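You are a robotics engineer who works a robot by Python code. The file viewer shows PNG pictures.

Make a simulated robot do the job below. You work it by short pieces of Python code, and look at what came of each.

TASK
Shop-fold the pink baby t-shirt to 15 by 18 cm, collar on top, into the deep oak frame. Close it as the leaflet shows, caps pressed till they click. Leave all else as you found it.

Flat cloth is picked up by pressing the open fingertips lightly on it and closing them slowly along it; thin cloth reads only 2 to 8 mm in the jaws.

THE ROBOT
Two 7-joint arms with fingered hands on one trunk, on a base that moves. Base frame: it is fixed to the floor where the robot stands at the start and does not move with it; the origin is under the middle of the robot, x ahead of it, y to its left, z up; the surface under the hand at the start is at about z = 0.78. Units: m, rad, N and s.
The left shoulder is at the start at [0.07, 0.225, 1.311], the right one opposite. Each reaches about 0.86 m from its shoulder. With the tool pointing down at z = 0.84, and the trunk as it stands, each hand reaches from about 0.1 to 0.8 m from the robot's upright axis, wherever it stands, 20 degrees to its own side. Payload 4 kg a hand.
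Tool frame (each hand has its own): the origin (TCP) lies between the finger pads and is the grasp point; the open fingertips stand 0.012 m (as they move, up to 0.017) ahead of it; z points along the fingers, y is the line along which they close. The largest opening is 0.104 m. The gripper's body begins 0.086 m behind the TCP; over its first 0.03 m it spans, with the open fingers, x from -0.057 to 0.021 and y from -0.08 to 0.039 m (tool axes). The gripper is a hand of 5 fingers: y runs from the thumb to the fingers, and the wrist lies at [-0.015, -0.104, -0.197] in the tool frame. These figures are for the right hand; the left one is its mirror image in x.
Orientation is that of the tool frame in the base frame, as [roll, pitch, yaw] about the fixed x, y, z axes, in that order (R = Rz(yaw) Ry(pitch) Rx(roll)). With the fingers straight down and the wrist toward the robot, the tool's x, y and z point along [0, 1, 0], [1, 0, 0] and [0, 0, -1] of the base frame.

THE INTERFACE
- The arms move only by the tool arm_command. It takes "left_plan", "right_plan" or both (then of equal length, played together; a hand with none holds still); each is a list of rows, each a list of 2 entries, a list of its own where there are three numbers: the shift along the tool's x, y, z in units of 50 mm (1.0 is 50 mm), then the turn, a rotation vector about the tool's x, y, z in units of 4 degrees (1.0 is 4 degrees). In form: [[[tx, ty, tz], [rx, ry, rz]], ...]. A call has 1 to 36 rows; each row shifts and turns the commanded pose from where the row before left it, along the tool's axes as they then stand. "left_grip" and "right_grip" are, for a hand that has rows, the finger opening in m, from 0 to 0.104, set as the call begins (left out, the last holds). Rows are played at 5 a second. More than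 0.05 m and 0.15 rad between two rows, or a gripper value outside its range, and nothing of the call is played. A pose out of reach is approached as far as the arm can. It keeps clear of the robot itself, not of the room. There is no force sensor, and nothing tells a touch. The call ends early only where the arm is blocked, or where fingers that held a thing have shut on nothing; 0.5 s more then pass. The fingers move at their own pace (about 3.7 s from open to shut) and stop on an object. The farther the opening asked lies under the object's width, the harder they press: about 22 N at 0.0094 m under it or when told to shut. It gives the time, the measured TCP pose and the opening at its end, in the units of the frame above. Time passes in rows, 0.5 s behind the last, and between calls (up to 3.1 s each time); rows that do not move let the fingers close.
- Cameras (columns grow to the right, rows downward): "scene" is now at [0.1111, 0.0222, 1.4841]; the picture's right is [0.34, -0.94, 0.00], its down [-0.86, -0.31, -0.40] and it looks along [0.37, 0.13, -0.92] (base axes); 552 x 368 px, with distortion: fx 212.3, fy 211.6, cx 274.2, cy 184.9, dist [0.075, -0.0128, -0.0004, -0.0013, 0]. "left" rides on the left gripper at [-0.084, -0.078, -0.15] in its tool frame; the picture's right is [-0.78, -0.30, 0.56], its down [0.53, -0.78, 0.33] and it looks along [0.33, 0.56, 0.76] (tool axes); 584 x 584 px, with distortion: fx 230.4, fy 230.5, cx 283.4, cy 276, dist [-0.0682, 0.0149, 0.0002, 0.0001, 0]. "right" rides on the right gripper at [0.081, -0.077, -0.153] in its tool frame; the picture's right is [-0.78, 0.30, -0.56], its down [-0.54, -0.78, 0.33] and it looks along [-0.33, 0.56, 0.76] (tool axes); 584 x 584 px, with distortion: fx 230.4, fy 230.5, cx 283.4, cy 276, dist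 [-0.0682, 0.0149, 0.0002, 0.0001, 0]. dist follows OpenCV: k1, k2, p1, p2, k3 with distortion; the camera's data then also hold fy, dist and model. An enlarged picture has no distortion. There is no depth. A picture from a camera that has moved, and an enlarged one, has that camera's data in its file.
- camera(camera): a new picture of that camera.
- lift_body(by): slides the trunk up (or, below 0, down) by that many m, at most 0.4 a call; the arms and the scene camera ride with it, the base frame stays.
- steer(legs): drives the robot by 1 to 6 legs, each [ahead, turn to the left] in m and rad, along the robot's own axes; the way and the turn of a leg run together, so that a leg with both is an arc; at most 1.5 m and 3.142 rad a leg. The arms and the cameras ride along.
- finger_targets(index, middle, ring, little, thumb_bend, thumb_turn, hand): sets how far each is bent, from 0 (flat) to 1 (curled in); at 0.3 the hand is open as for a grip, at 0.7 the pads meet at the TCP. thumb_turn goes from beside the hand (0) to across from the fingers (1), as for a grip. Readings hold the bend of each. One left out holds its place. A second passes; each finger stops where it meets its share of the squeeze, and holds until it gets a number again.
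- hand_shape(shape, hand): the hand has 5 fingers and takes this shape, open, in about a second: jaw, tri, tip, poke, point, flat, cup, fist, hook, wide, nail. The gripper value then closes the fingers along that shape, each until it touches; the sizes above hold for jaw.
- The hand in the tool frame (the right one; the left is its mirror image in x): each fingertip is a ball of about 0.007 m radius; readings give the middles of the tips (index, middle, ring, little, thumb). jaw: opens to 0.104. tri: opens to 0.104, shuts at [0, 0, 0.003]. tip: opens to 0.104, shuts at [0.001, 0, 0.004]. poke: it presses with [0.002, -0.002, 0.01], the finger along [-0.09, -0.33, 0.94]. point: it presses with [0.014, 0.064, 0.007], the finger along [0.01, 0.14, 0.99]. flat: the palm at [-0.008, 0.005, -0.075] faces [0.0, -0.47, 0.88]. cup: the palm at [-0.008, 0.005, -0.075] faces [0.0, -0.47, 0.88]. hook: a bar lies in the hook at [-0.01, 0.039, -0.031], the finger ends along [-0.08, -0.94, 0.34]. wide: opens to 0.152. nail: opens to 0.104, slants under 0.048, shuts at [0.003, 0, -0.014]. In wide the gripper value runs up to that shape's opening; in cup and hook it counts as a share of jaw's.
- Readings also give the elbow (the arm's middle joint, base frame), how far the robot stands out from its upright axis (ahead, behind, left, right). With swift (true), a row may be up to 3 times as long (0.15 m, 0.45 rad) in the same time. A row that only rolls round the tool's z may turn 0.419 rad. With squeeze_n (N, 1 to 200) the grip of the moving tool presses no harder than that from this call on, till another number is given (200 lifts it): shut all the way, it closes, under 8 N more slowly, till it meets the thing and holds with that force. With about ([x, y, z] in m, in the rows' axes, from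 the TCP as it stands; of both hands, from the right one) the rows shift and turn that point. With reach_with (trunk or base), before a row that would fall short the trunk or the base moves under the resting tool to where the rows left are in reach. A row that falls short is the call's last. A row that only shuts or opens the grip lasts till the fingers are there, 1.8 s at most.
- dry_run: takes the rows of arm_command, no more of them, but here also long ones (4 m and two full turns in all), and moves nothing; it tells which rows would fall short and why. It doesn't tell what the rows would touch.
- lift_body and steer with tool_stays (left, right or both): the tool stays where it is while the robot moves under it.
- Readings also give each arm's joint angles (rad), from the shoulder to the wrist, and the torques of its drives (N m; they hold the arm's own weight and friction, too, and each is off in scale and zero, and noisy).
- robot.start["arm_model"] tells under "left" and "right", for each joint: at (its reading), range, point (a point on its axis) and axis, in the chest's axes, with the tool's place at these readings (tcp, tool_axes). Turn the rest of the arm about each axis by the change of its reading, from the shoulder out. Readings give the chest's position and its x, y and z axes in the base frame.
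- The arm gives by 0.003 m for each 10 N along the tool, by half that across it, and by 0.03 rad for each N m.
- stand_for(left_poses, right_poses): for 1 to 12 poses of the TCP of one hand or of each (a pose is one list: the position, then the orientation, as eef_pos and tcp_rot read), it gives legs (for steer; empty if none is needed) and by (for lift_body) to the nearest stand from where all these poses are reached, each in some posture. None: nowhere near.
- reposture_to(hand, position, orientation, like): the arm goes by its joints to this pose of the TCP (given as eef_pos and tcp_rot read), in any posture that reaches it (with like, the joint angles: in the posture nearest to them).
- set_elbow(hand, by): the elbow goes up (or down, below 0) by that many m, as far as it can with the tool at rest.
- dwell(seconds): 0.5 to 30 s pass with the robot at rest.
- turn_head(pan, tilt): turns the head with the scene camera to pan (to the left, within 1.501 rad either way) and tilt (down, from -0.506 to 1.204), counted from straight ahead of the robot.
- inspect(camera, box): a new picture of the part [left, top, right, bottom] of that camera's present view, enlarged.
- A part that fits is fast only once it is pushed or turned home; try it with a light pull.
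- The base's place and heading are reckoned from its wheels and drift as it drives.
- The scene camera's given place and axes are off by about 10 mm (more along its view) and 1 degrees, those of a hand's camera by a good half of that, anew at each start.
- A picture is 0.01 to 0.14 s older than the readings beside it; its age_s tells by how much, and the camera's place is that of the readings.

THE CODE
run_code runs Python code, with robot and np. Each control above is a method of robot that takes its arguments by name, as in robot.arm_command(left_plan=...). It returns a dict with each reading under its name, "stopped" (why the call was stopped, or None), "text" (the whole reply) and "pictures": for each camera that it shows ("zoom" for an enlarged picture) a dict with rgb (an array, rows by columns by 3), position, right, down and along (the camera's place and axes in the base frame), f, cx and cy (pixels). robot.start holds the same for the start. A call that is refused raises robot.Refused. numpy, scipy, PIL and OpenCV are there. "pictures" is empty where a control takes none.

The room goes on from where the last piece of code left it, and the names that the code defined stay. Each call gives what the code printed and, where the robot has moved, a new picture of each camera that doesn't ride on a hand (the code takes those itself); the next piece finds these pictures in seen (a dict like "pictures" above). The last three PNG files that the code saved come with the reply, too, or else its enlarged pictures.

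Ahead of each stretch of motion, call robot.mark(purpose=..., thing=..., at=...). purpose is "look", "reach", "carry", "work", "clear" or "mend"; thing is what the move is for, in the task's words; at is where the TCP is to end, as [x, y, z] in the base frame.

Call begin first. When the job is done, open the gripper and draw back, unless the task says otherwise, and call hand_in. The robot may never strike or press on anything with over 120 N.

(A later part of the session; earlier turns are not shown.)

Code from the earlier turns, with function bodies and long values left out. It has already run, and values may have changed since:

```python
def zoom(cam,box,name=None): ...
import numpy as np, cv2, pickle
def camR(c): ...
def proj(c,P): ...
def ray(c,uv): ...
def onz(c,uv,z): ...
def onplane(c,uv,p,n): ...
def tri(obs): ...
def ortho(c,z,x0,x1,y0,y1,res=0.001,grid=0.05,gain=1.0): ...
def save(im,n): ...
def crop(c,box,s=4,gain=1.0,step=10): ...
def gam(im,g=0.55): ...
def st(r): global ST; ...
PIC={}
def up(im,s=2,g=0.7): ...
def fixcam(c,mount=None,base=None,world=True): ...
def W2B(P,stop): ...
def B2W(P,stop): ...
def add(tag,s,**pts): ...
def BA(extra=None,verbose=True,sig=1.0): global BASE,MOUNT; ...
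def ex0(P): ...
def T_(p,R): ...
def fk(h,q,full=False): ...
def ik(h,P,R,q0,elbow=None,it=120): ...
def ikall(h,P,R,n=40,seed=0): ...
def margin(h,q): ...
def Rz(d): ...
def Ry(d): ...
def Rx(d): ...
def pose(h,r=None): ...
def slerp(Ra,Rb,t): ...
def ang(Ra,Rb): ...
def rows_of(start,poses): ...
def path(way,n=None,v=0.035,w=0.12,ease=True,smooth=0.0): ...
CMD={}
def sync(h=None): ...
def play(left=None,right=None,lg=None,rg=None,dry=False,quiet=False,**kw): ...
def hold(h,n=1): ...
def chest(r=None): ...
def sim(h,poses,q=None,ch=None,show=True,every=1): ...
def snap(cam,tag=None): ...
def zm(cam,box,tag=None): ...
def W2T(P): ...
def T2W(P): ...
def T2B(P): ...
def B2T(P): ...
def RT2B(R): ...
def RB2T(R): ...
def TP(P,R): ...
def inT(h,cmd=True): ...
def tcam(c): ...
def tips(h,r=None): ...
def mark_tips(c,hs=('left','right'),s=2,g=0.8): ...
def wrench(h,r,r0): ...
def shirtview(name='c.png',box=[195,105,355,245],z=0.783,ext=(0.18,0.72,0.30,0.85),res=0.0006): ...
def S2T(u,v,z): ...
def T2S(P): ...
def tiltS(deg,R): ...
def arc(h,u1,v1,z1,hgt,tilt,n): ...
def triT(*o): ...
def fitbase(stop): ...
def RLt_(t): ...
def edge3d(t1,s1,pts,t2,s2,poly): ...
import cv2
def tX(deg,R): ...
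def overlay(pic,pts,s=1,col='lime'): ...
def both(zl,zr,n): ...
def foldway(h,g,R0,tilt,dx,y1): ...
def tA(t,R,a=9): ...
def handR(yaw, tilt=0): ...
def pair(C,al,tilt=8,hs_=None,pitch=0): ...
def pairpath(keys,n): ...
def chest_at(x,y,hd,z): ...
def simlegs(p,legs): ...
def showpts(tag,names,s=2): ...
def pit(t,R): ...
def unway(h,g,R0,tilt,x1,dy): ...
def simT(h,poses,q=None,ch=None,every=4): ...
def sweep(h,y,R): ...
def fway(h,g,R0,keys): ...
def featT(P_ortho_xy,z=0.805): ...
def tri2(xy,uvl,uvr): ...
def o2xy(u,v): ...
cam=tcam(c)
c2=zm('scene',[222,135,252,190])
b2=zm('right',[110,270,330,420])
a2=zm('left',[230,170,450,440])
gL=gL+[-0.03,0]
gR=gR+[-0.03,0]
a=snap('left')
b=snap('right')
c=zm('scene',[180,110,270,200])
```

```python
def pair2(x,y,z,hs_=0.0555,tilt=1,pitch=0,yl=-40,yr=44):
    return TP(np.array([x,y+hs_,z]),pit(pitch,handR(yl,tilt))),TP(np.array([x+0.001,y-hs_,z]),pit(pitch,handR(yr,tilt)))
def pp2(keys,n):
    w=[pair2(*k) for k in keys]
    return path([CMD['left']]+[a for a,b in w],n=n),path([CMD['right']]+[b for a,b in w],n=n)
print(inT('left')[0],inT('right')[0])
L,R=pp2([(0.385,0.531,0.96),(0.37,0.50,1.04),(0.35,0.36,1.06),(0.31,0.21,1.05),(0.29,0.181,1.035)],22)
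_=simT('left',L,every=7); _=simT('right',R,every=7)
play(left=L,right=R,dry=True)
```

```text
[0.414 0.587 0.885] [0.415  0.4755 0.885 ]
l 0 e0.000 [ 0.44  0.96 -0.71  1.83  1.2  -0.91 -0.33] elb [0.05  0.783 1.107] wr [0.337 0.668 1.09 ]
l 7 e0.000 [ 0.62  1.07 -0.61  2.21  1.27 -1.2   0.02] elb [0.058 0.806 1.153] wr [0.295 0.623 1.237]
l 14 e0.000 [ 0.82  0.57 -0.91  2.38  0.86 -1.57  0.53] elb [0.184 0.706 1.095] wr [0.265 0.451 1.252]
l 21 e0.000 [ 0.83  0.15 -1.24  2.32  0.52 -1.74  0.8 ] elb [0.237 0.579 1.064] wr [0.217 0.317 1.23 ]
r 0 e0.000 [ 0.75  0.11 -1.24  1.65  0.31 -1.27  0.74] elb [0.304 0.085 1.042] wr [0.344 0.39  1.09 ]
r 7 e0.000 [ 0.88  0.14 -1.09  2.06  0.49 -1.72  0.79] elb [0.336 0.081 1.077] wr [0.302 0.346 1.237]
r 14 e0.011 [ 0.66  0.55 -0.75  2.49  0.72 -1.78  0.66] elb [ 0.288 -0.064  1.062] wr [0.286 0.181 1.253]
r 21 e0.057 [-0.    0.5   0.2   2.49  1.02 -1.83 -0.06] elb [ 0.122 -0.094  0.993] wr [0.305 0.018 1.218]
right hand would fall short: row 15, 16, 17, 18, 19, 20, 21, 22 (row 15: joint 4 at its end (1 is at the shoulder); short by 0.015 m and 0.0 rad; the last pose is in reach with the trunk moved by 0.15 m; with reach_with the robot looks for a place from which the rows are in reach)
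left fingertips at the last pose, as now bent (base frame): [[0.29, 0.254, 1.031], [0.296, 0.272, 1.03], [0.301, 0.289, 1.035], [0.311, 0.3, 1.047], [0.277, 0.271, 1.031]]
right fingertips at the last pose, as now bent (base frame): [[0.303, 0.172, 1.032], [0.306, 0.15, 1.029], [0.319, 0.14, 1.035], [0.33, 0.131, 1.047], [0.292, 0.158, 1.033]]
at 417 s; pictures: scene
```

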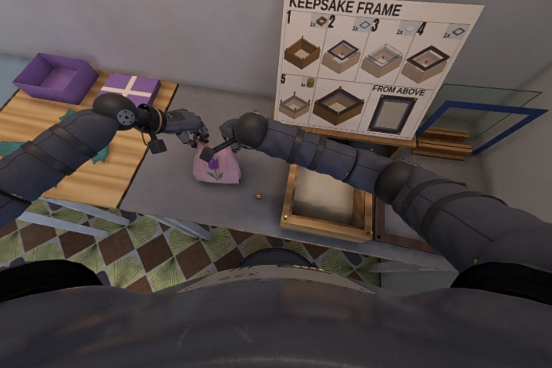

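```python
L,R=pp2([(0.395,0.531,0.905)],3)
r=play(left=L,right=R)
r=robot.lift_body(by=0.15); st(r); print(r['stopped']); 
for h in ['left','right']: CMD[h]=(CMD[h][0]+[0,0,0.15],CMD[h][1]); print(inT(h)[0],inT(h,False)[0])
sync()
a=snap('left'); b=snap('right')
save(gam(np.hstack([a['rgb'],b['rgb']]),0.8),'a.png')
c=zm('scene',[150,100,270,200]); save(gam(cv2.resize(c['rgb'],None,fx=2,fy=2),0.8),'b.png')
L,R=pp2([(0.36,0.36,1.06),(0.315,0.21,1.05),(0.29,0.181,1.035),(0.286,0.181,0.96)],19)
_=simT('left',L,every=6); _=simT('right',R,every=6)
play(left=L,right=R,dry=True)
```

```text
left at [0.3584 0.624  0.9046] err [ 0.0004  0.1683 -0.4   ] rot [-0.07 -0.1   0.16] grip 0.0
right at [0.3692 0.5118 0.9041] err [ 0.2182 -1.5327 -0.9   ] rot [-0.01  0.16 -0.07] grip 0.0
None
[0.395  0.5865 1.055 ] [0.3952 0.5863 1.0533]
[0.396  0.4755 1.055 ] [0.3962 0.474  1.0532]
l 0 e0.000 [ 0.41  1.   -0.71  1.93  1.17 -0.91 -0.25] elb [0.039 0.789 1.264] wr [0.32  0.657 1.249]
l 6 e0.000 [ 0.42  0.71 -0.85  2.15  0.7  -1.15  0.17] elb [0.078 0.728 1.198] wr [0.289 0.508 1.255]
l 12 e0.000 [ 0.38  0.32 -1.09  2.14  0.27 -1.37  0.38] elb [0.107 0.613 1.136] wr [0.245 0.357 1.246]
l 18 e0.000 [ 0.25  0.27 -1.23  1.93  0.05 -1.15  0.45] elb [0.07  0.591 1.118] wr [0.213 0.317 1.155]
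r 0 e0.000 [ 0.74  0.15 -1.26  1.75  0.31 -1.32  0.78] elb [0.305 0.074 1.191] wr [0.328 0.378 1.249]
r 6 e0.000 [ 0.62  0.6  -1.22  2.2   0.34 -1.3   0.79] elb [ 0.273 -0.076  1.204] wr [0.296 0.23  1.255]
r 12 e0.000 [ 0.4   1.18 -1.17  2.45  0.3  -0.93  0.83] elb [ 0.189 -0.22   1.302] wr [0.252 0.079 1.246]
r 18 e0.000 [ 0.16  1.21 -1.23  2.26 -0.07 -0.67  0.99] elb [ 0.156 -0.229  1.297] wr [0.22  0.04  1.155]
every row is in reach
left fingertips at the last pose, as now bent (base frame): [[0.284, 0.254, 0.957], [0.291, 0.271, 0.956], [0.295, 0.289, 0.961], [0.305, 0.299, 0.973], [0.271, 0.27, 0.957]]
right fingertips at the last pose, as now bent (base frame): [[0.299, 0.173, 0.958], [0.302, 0.151, 0.954], [0.315, 0.14, 0.96], [0.326, 0.132, 0.972], [0.289, 0.158, 0.958]]
at 422 s; pictures: scene, a.png, b.png
```

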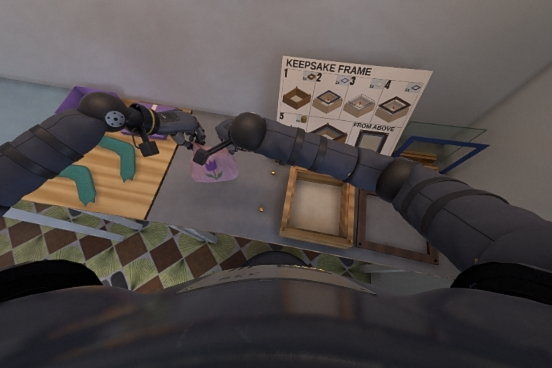

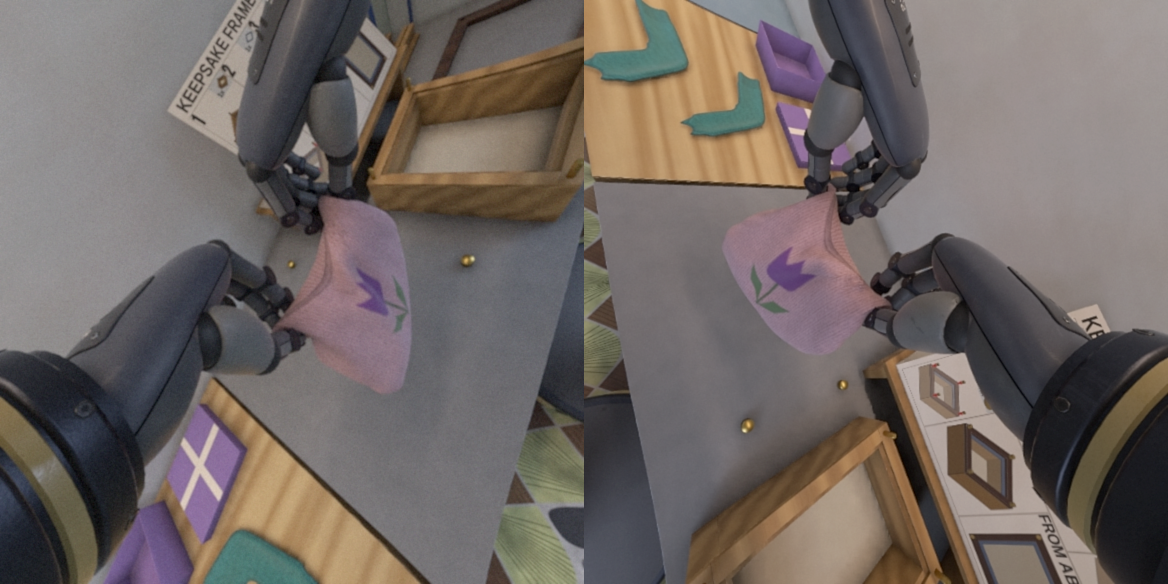

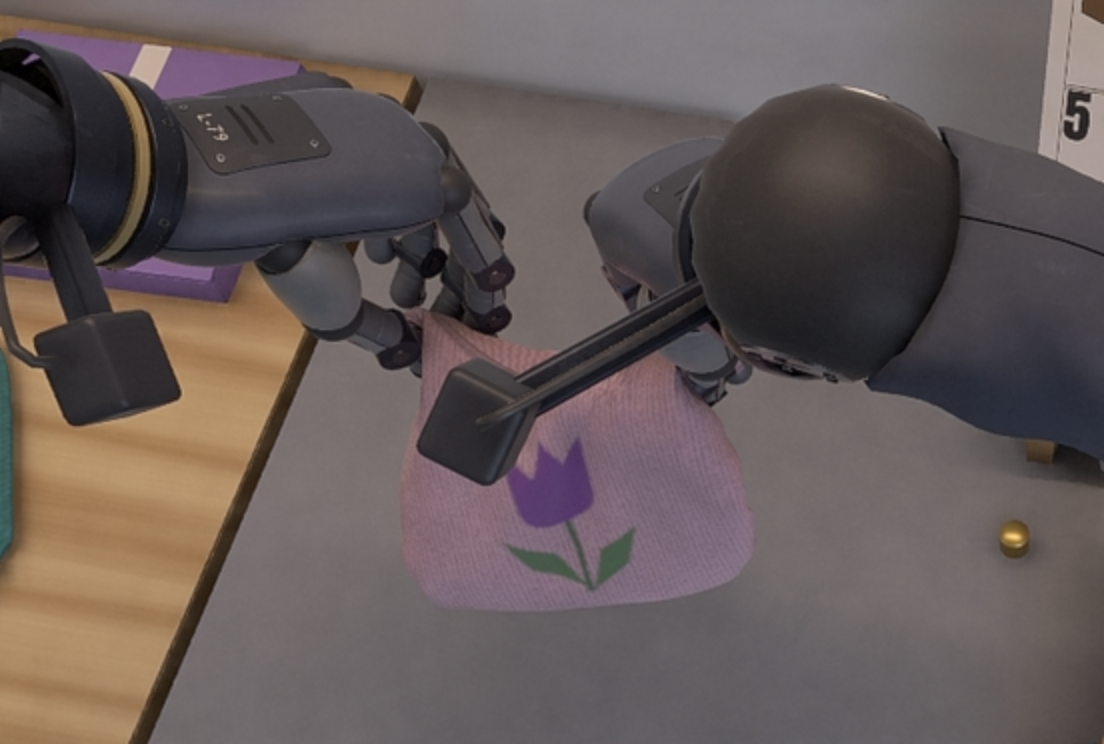

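```python
PIC['h_s']=c; PIC['h_l']=a; PIC['h_r']=b
print('tulip base',triT(('h_s',2,(592,589)),('h_l',1,(409,309)),('h_r',1,(756-584,303))))
print('right leaf',triT(('h_s',2,(635,529)),('h_l',1,(396,277)),('h_r',1,(783-584,312))))
print('left leaf',triT(('h_s',2,(503,543)),('h_l',1,(394,333)),('h_r',1,(753-584,264))))
print('left bottom',triT(('h_s',2,(432,603)),('h_l',1,(392,392)),('h_r',1,(724-584,235))))
print('right bottom',triT(('h_s',2,(745,565)),('h_l',1,(398,222)),('h_r',1,(815-584,354))))
# wall position from scene picture: junction of table and right wall
cc=zm('scene',[400,150,500,290]); save(gam(ortho(tcam(cc),0.78,0.18,0.76,-0.40,-0.10,res=0.0006),0.8),'a.png')
```

```text
tulip base (array([0.3349, 0.5272, 0.9694]), [0.0009, 0.0009, 0.0007])
right leaf (array([0.35  , 0.5075, 0.9972]), [0.0025, 0.0007, 0.0018])
left leaf (array([0.3336, 0.5554, 1.0037]), [0.0001, 0.0003, 0.0003])
left bottom (array([0.3253, 0.6053, 0.953 ]), [0.0054, 0.0021, 0.0057])
right bottom (array([0.3567, 0.4596, 1.0007]), [0.0127, 0.0074, 0.007])
at 422 s; pictures: a.png
```

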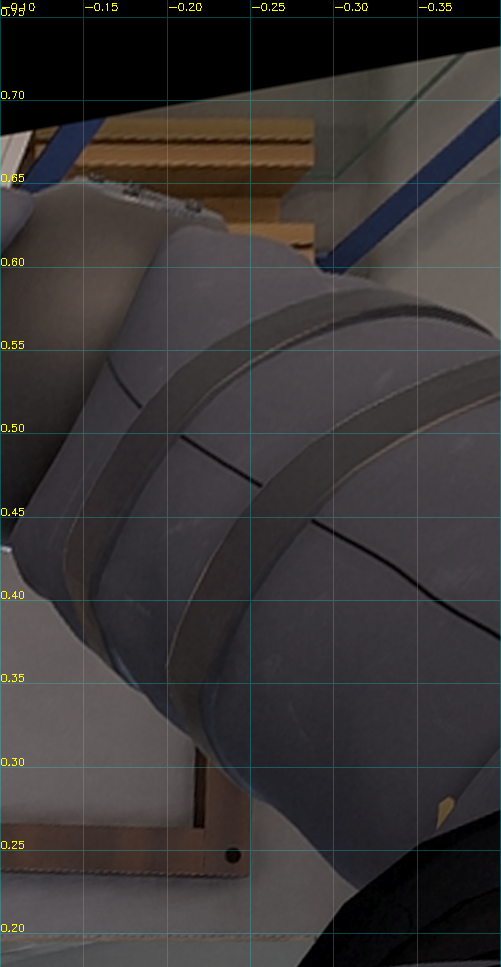

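```python
L,R=pp2([(0.375,0.36,1.05),(0.355,0.21,1.03),(0.347,0.181,1.01),(0.345,0.181,0.94)],18)
_=simT('right',R,every=4)
r=play(left=L,right=R)
a=snap('left'); b=snap('right')
save(gam(np.hstack([a['rgb'],b['rgb']]),0.8),'a.png')
c=zm('scene',[270,150,370,260]); save(gam(cv2.resize(c['rgb'],None,fx=2,fy=2),0.8),'b.png')
print(B2T(np.array(ST['right_elbow'])))
```

```text
r 0 e0.000 [ 0.74  0.15 -1.26  1.75  0.31 -1.32  0.78] elb [0.305 0.074 1.191] wr [0.328 0.378 1.249]
r 4 e0.000 [ 0.67  0.45 -1.23  2.04  0.34 -1.3   0.77] elb [ 0.289 -0.028  1.194] wr [0.316 0.277 1.247]
r 8 e0.000 [ 0.56  0.8  -1.19  2.24  0.37 -1.14  0.75] elb [ 0.248 -0.135  1.229] wr [0.302 0.171 1.239]
r 12 e0.000 [ 0.43  1.18 -1.16  2.31  0.38 -0.81  0.75] elb [ 0.193 -0.219  1.303] wr [0.288 0.066 1.224]
r 16 e0.000 [ 0.28  1.14 -1.19  2.1   0.18 -0.6   0.81] elb [ 0.175 -0.216  1.284] wr [0.279 0.04  1.142]
r 17 e0.000 [ 0.27  1.13 -1.19  2.08  0.16 -0.59  0.81] elb [ 0.174 -0.215  1.28 ] wr [0.279 0.04  1.135]
left at [0.3368 0.2713 0.9401] err [-2.0122  0.4787  0.1   ] rot [-0.   -0.01 -0.35] grip 0.0
right at [0.35   0.1602 0.9402] err [ 0.6056 -0.1224  0.2   ] rot [ 0.17  0.01 -0.07] grip 0.0
[ 0.1735 -0.2152  1.28  ]
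at 427 s; pictures: scene, a.png, b.png
```

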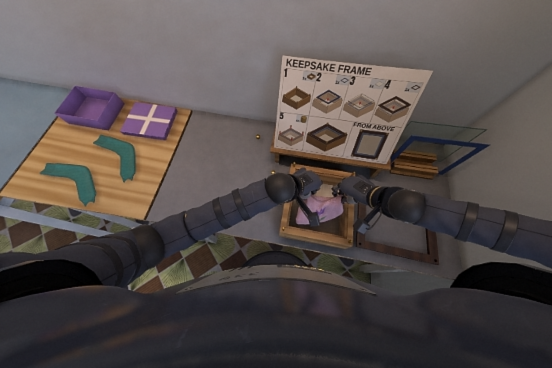

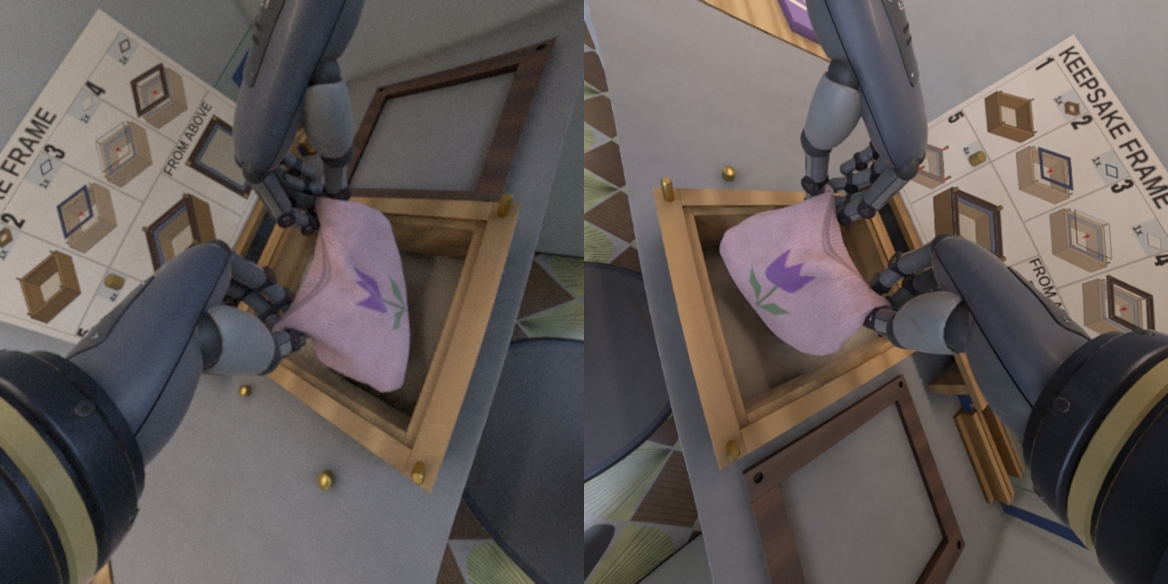

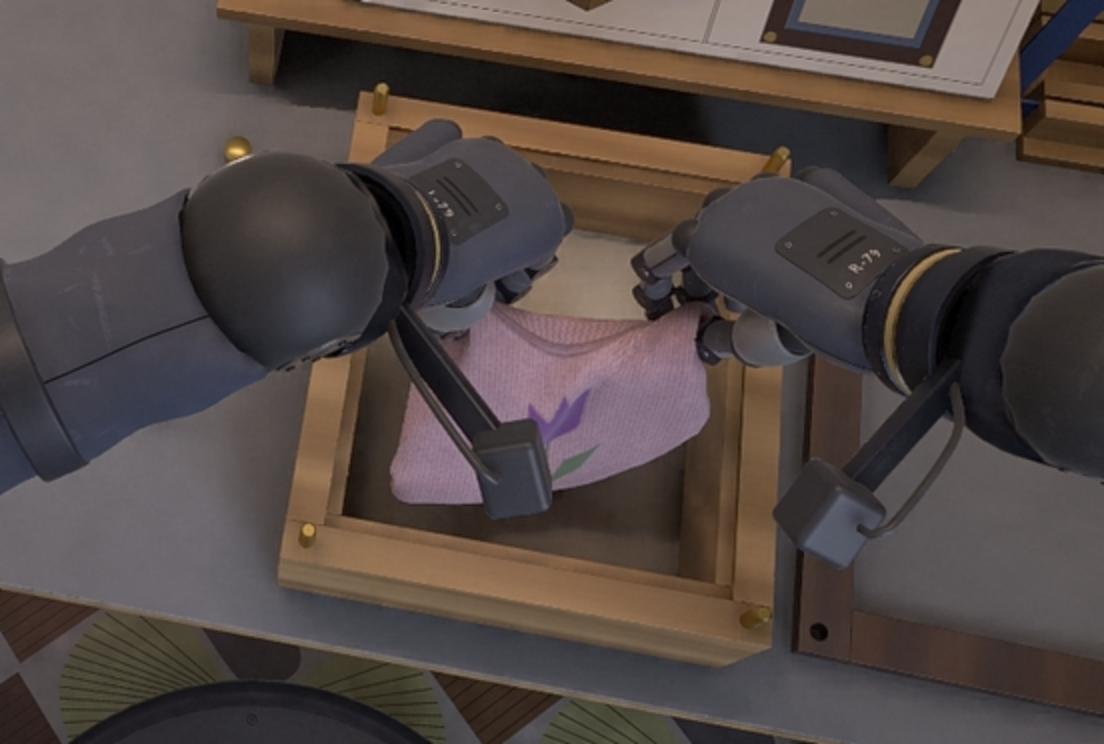

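```python
def pair3(x,y,z,dal=0,hs_=0.0555,tilt=1,pitch=0):
    h=Rz(dal)@np.array([0,hs_,0]); C=np.array([x,y,z])
    return TP(C+h,Rz(dal)@pit(pitch,handR(-40,tilt))),TP(C-h,Rz(dal)@pit(pitch,handR(44,tilt)))
def pp3(keys,n):
    w=[pair3(*k) for k in keys]
    return path([CMD['left']]+[a for a,b in w],n=n),path([CMD['right']]+[b for a,b in w],n=n)
L,R=pp3([(0.335,0.179,0.948,-10),(0.327,0.176,0.94,-20),(0.327,0.176,0.922,-20)],7)
_=simT('right',R,every=3)
r=play(left=L,right=R)
a=snap('left'); b=snap('right')
save(gam(np.hstack([a['rgb'],b['rgb']]),0.8),'a.png')
c=zm('scene',[270,150,370,260]); save(gam(cv2.resize(c['rgb'],None,fx=2,fy=2),0.8),'b.png')
```

```text
r 0 e0.000 [ 0.23  1.13 -1.17  2.1   0.13 -0.62  0.85] elb [ 0.169 -0.215  1.278] wr [0.272 0.042 1.137]
r 3 e0.000 [ 0.05  1.09 -1.07  2.19 -0.11 -0.83  1.13] elb [ 0.143 -0.214  1.261] wr [0.23  0.059 1.139]
r 6 e0.000 [-0.02  1.03 -1.06  2.14 -0.22 -0.87  1.23] elb [ 0.13  -0.205  1.243] wr [0.216 0.066 1.117]
left at [0.3385 0.263  0.9222] err [-2.0115  0.4098  0.2   ] rot [ 0.16  0.25 -0.06] grip 0.0
right at [0.3128 0.1554 0.9226] err [1.1031 0.0045 0.6   ] rot [-0.04 -0.16  0.16] grip 0.0
at 429 s; pictures: scene, a.png, b.png
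```

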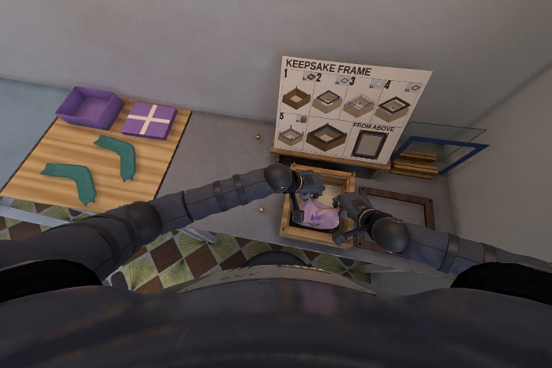

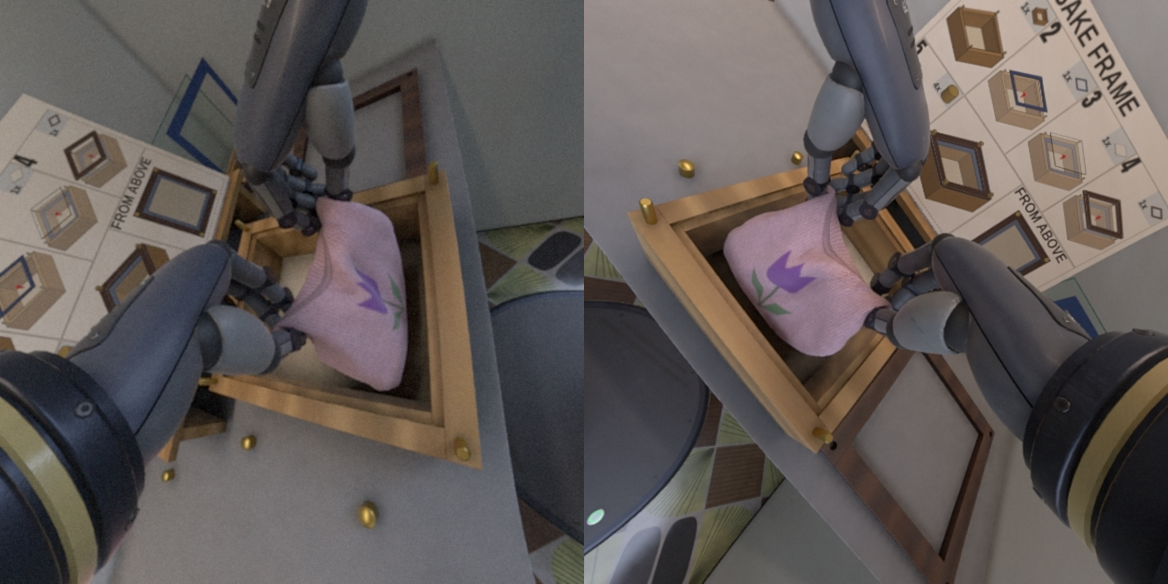

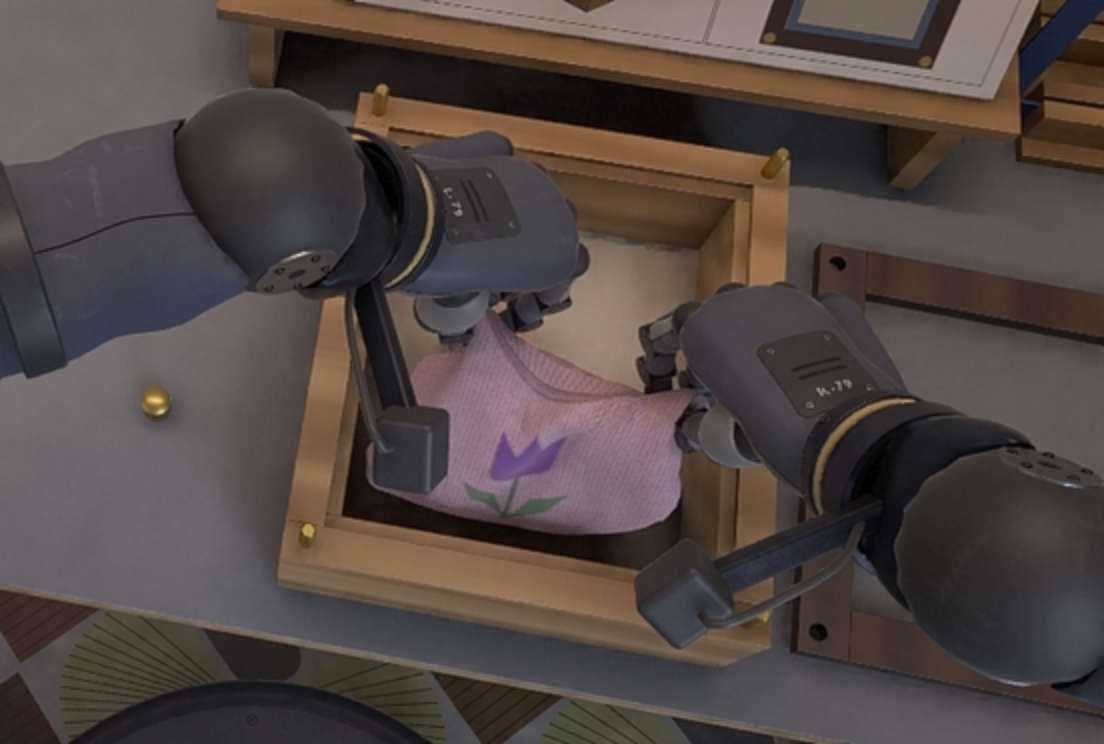

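```python
L,R=pp3([(0.334,0.175,0.903,-16),(0.365,0.177,0.875,-7),(0.399,0.180,0.842,0)],9)
r=play(left=L,right=R)
a=snap('left'); b=snap('right')
save(gam(np.hstack([a['rgb'],b['rgb']]),0.8),'a.png')
c=zm('scene',[280,160,365,250]); save(gam(ortho(tcam(c),0.805,0.22,0.50,0.04,0.32,res=0.00035),0.8),'c.png')
```

```text
left at [0.3907 0.2742 0.8425] err [-1.9968 -0.2885  0.5   ] rot [ 0.04  0.45 -0.18] grip 0.0
right at [0.4038 0.1641 0.8424] err [1.5173 0.1969 0.4   ] rot [ 0.21  0.05 -0.07] grip 0.0
at 431 s; pictures: scene, a.png, c.png
```

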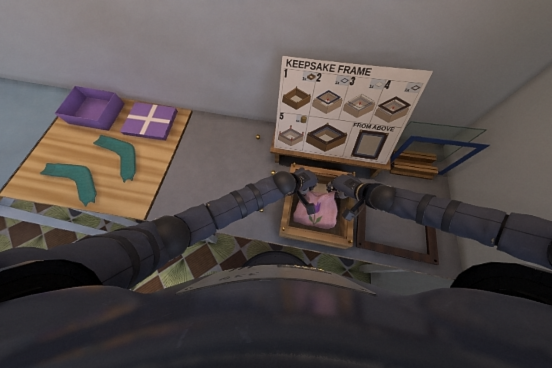

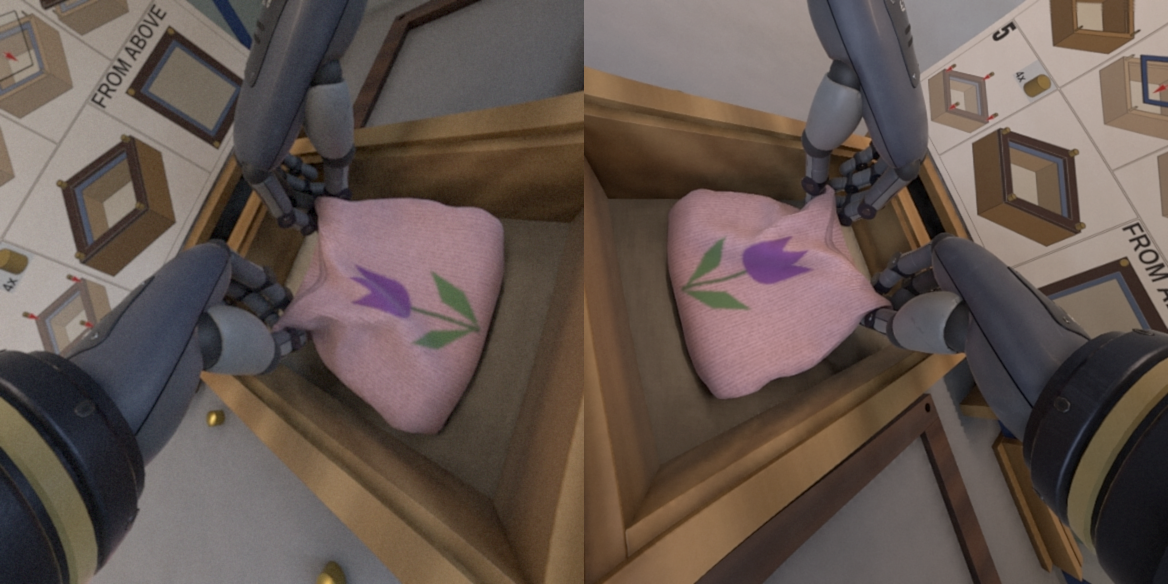

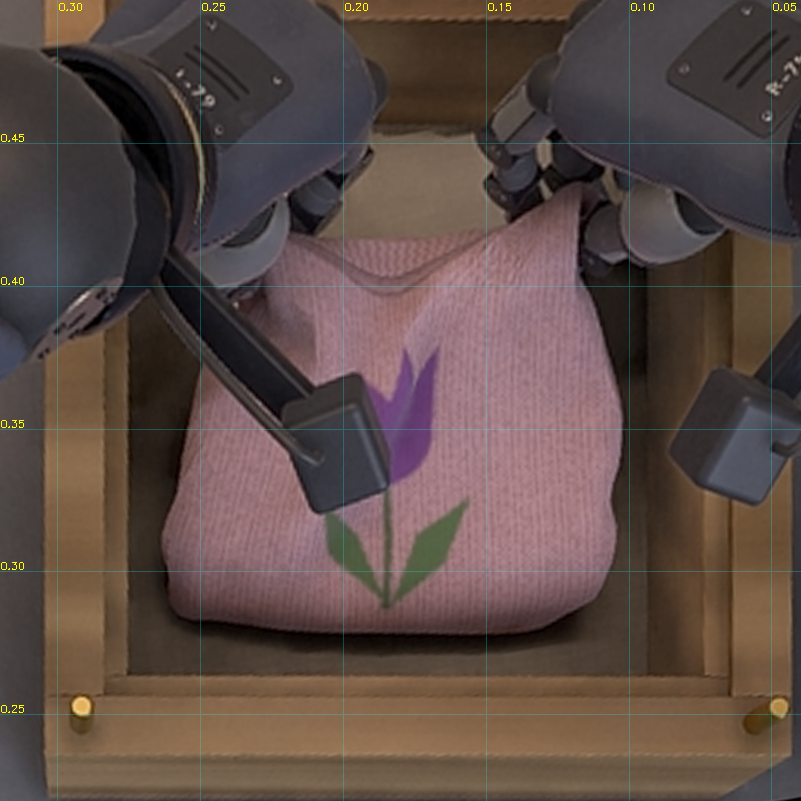

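```python
L,R=pp3([(0.409,0.181,0.830,0,0.0555,1,7),(0.415,0.181,0.816,0,0.056,1,12)],5)
r=play(left=L,right=R)
robot.mark(purpose='clear',thing='let go of the t-shirt in the frame',at=list(T2B(np.array([0.415,0.11,0.90]))))
L,R=pp3([(0.415,0.181,0.818,0,0.056,1,12)],5)
r=play(left=L,right=R,lg=0.03,rg=0.03)
a=snap('left'); b=snap('right')
save(gam(np.hstack([a['rgb'],b['rgb']]),0.8),'a.png')
c=zm('scene',[280,160,365,250]); save(gam(ortho(tcam(c),0.805,0.22,0.50,0.04,0.32,res=0.00035),0.8),'c.png')
```

```text
left at [0.4063 0.2767 0.8163] err [-2.2075 -0.6646  0.3   ] rot [ 0.23  0.14 -0.25] grip 0.0
right at [0.4196 0.1653 0.8167] err [ 1.4202 -0.483   0.7   ] rot [-0.13 -0.35  0.18] grip 0.0
left at [0.4066 0.2773 0.8187] err [-1.9075 -0.0646  0.7   ] rot [ 0.23  0.14 -0.25] grip 0.029
right at [0.4171 0.1659 0.8183] err [-1.0798  0.117   0.3   ] rot [-0.21 -0.28  0.11] grip 0.0312
at 435 s; pictures: scene, a.png, c.png
```

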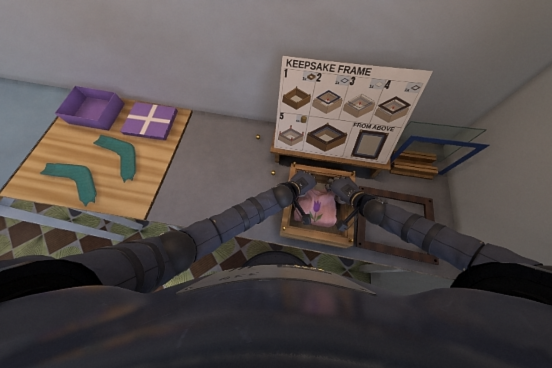

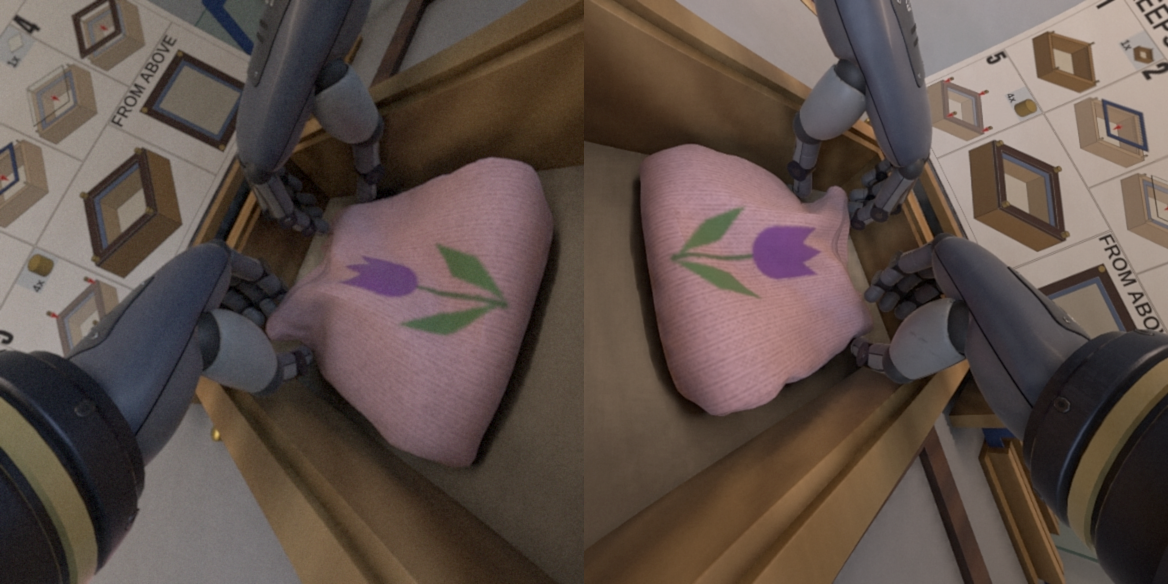

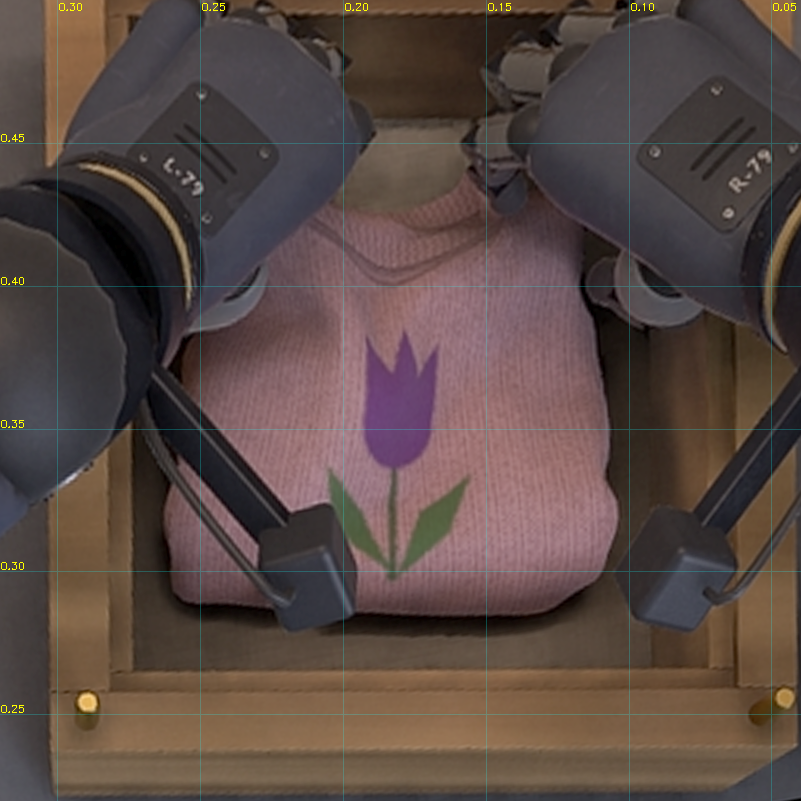

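```python
Pl,Rl=inT('left'); Pr,Rr=inT('right')
pl=path([CMD['left'],TP(Pl+[-0.003,-0.001,0.03],Rl),TP(Pl+[-0.008,0.0,0.085],Rl),TP(np.array([0.36,0.40,0.95]),handR(-35,0))],n=12)
pr=path([CMD['right'],TP(Pr+[-0.005,0.001,0.03],Rr),TP(Pr+[-0.01,0.0,0.085],Rr),TP(np.array([0.43,0.0,0.98]),handR(25,0))],n=12)
_=simT('right',pr,every=4)
r=play(left=pl,right=pr)
c=zm('scene',[280,160,365,250],'sh_in'); save(gam(ortho(tcam(c),0.805,0.22,0.50,0.04,0.32,res=0.00035),0.8),'c.png')
a=snap('left','sh_inl'); b=snap('right','sh_inr')
save(gam(np.hstack([a['rgb'],b['rgb']]),0.8),'a.png')
```

```text
r 0 e0.000 [ 0.1   0.8  -0.99  1.55 -0.29 -0.29  0.89] elb [ 0.149 -0.152  1.19 ] wr [0.307 0.04  1.004]
r 4 e0.000 [ 0.16  1.01 -1.04  1.88 -0.12 -0.47  0.89] elb [ 0.161 -0.197  1.245] wr [0.302 0.031 1.088]
r 8 e0.000 [ 0.25  1.26 -1.05  1.97  0.22 -0.49  0.94] elb [ 0.167 -0.234  1.318] wr [ 0.328 -0.029  1.149]
r 11 e0.000 [ 0.32  1.36 -1.07  1.97  0.43 -0.48  0.9 ] elb [ 0.166 -0.245  1.352] wr [ 0.342 -0.058  1.177]
left at [0.3386 0.4349 0.9514] err [-1.0364 -0.1059  1.4   ] rot [-0.2  -0.12 -0.08] grip 0.029
right at [0.4449 0.0426 0.9811] err [0.9813 0.0546 1.1   ] rot [ 0.1  -0.18  0.25] grip 0.0306
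at 438 s; pictures: scene, c.png, a.png
```

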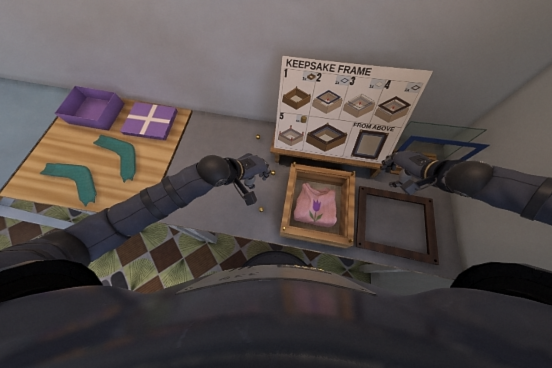

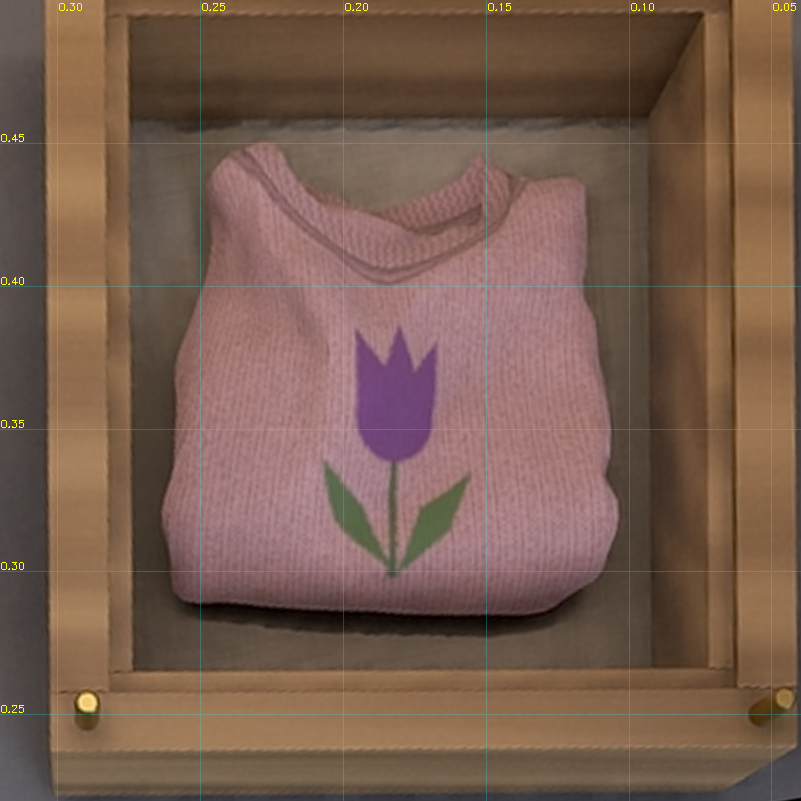

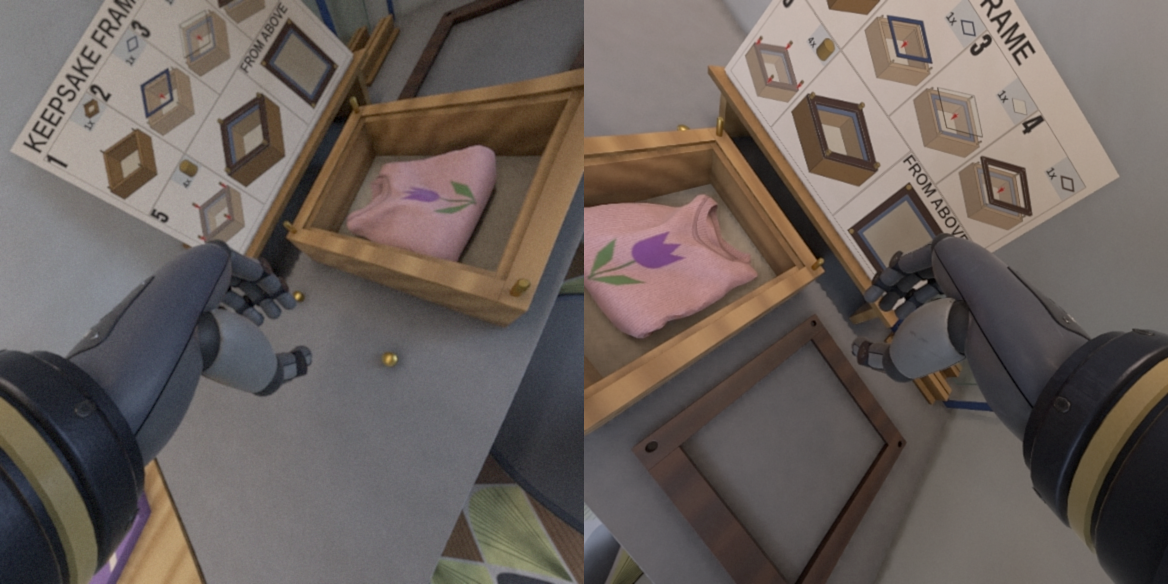

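```python
a=zm('left',[330,125,520,285],'sh_lz'); b=zm('right',[0,170,200,350],'sh_rz')
save(gam(np.hstack([a['rgb'],b['rgb']]) if a['rgb'].shape==b['rgb'].shape else a['rgb'],0.75),'a.png'); print(a['rgb'].shape,b['rgb'].shape)
save(gam(cv2.resize(PIC['sh_in']['rgb'],None,fx=2,fy=2),0.75),'b.png')
```

```text
(584, 584, 3) (584, 584, 3)
at 438 s; pictures: a.png, b.png
```

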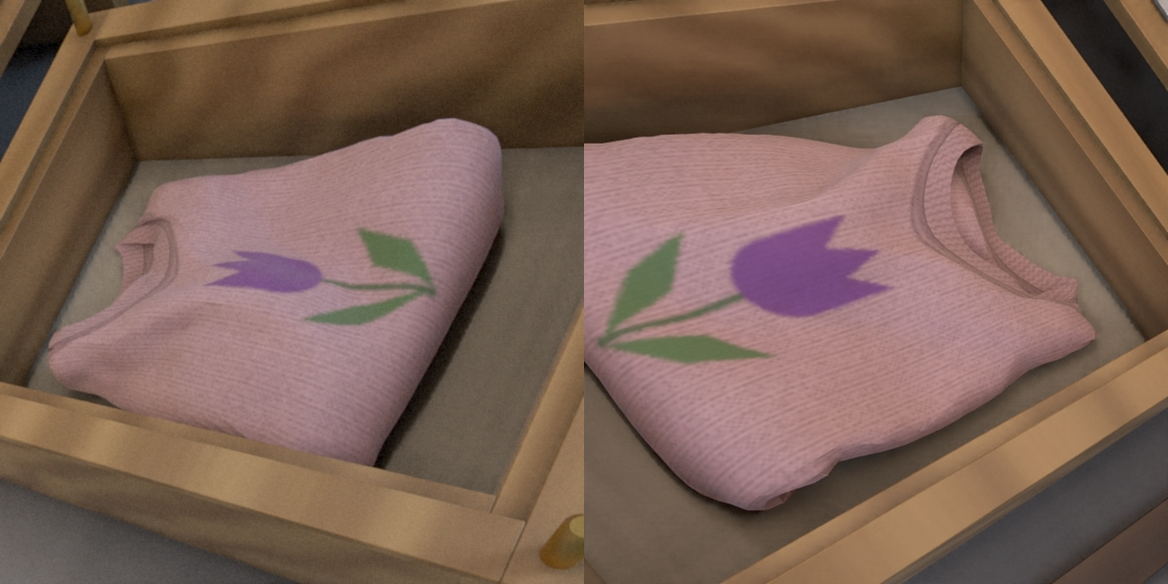

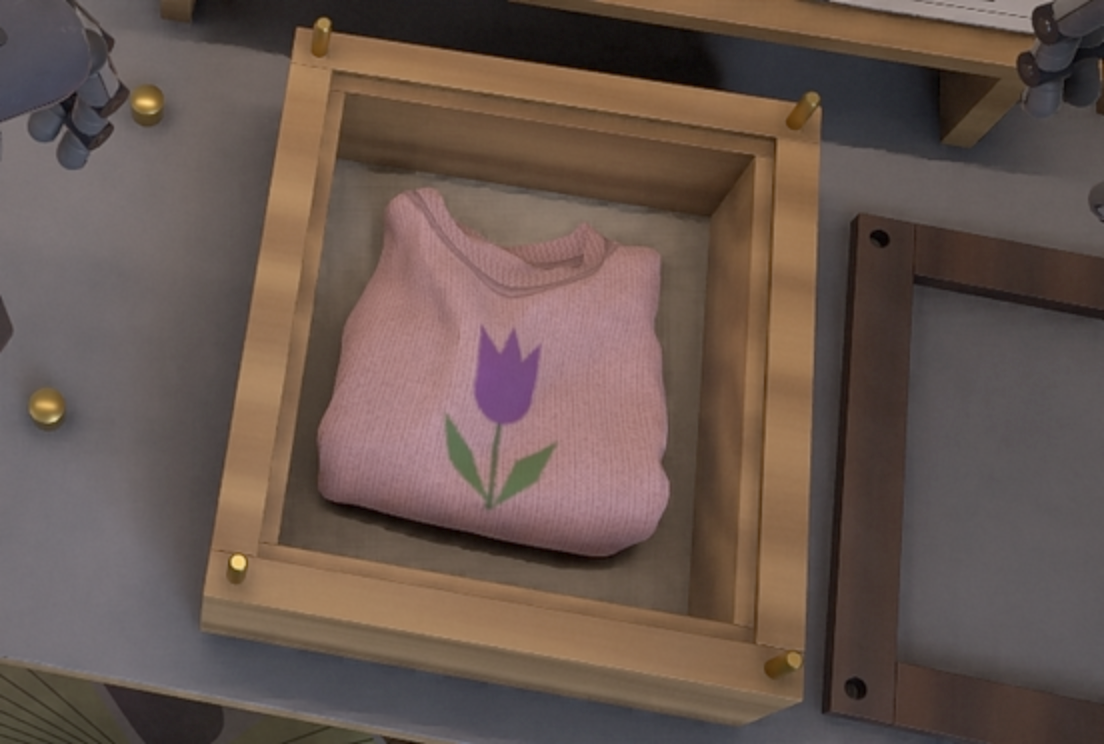

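```python
def t3(n,s,l=None,r=None):
    o=[('sh_in',2,s)]
    if l: o.append(('sh_lz',1,l))
    if r: o.append(('sh_rz',1,(r[0]-584,r[1])))
    print(n,triT(*o))
t3('base',(490,508),(434,293),(602,346))
t3('bottom',(499,423),(322,280),(742,296))
t3('leafL',(446,416),(303,320),(683,233))
t3('leafR',(557,443),(358,228),(773,355))
t3('tipL',(482,324),(207,284),(846,214))
t3('tipR',(541,344),(234,251),(891,288))
t3('collarR',(586,224),(115,247),(1078,283))
t3('shL',(420,190),(52,345),(945,117))
t3('shR',(658,252),(160,184),(1094,338))
t3('cornerR',(655,525),(470,122),(760,505))
```

```text
base (array([0.2948, 0.1846, 0.8189]), [0.0006, 0.0005, 0.0004])
bottom (array([0.3332, 0.1848, 0.8213]), [0.0003, 0.0003, 0.0003])
leafL (array([0.3302, 0.2099, 0.8305]), [0.001, 0.0005, 0.0005])
leafR (array([0.3292, 0.1587, 0.8212]), [0.0007, 0.0004, 0.0004])
tipL (array([0.3747, 0.1987, 0.8319]), [0.0003, 0.0012, 0.0012])
tipR (array([0.3755, 0.1694, 0.8159]), [0.0008, 0.0005, 0.0005])
collarR (array([0.4555, 0.1479, 0.7819]), [0.0005, 0.0004, 0.0002])
shL (array([0.4375, 0.2357, 0.824 ]), [0.0027, 0.0016, 0.0016])
shR (array([0.441 , 0.1139, 0.7934]), [0.0004, 0.0002, 0.0006])
cornerR (array([0.3029, 0.1109, 0.8226]), [0.004, 0.0058, 0.0026])
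at 438 s; pictures: none, as the robot has not moved
```

```python
Rp=pit(20,handR(-45,0))
robot.mark(purpose='work',thing='smooth the left shoulder of the t-shirt flat',at=list(T2B(np.array([0.415,0.224,0.808]))))
pl=path([CMD['left'],TP(np.array([0.39,0.27,0.93]),Rp),TP(np.array([0.408,0.22,0.875]),Rp),TP(np.array([0.410,0.22,0.84]),Rp)],n=11)
_=simT('left',pl,every=5)
r0=play(left=pl,lg=0.012)
r1=play(left=path([CMD['left'],TP(np.array([0.413,0.222,0.815]),Rp),TP(np.array([0.415,0.225,0.809]),Rp)],n=5))
print(wrench('left',r1,r0).round(1))
a=snap('left'); b=zm('right',[0,170,200,350])
save(gam(np.hstack([a['rgb'],b['rgb']]),0.8),'a.png')
```

```text
l 0 e0.000 [ 0.28  0.56 -0.96  1.9   0.38 -0.94  0.23] elb [0.059 0.679 1.155] wr [0.281 0.462 1.144]
l 5 e0.000 [ 0.21  0.26 -1.07  1.67 -0.09 -0.69  0.2 ] elb [0.063 0.585 1.116] wr [0.265 0.35  1.089]
l 10 e0.000 [ 0.21  0.03 -1.04  1.2  -0.27 -0.42  0.27] elb [0.076 0.511 1.109] wr [0.283 0.305 1.004]
left at [0.4023 0.2594 0.8406] err [-2.6943 -0.5963  0.6   ] rot [-0.    0.02 -0.28] grip 0.01
left at [0.4075 0.2649 0.8096] err [-2.0438 -0.5094  0.6   ] rot [-0.09  0.09 -0.28] grip 0.0102
[-3.9  2.3  4.1]
at 442 s; pictures: scene, a.png
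```

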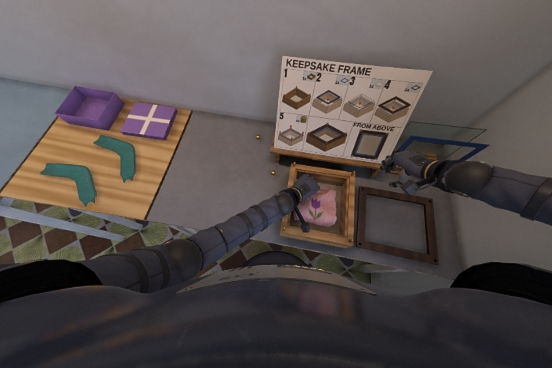

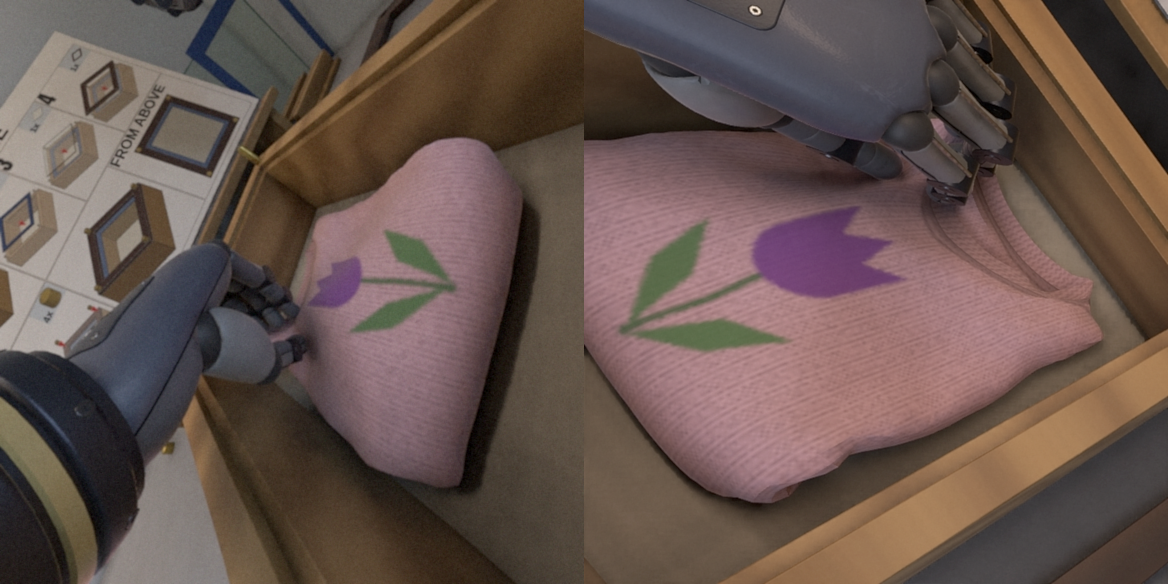

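```python
robot.mark(purpose='clear',thing='lift off the t-shirt',at=list(T2B(np.array([0.36,0.40,0.95]))))
pl=path([CMD['left'],TP(np.array([0.410,0.224,0.845]),Rp),TP(np.array([0.40,0.24,0.905]),Rp),TP(np.array([0.36,0.40,0.95]),handR(-35,0))],n=11)
r=play(left=pl)
c=zm('scene',[280,160,365,250],'sh_in'); save(gam(ortho(tcam(c),0.805,0.22,0.50,0.04,0.32,res=0.00035),0.8),'c.png')
a=zm('left',[330,125,520,285],'sh_lz'); b=zm('right',[0,170,200,350],'sh_rz')
save(gam(np.hstack([a['rgb'],b['rgb']]),0.75),'a.png')
save(gam(cv2.resize(PIC['sh_in']['rgb'],None,fx=2,fy=2),0.75),'b.png')
```

```text
left at [0.3385 0.4345 0.9516] err [-1.1364 -0.5059  1.6   ] rot [-0.14 -0.02  0.03] grip 0.0106
at 444 s; pictures: scene, c.png, a.png, b.png
```

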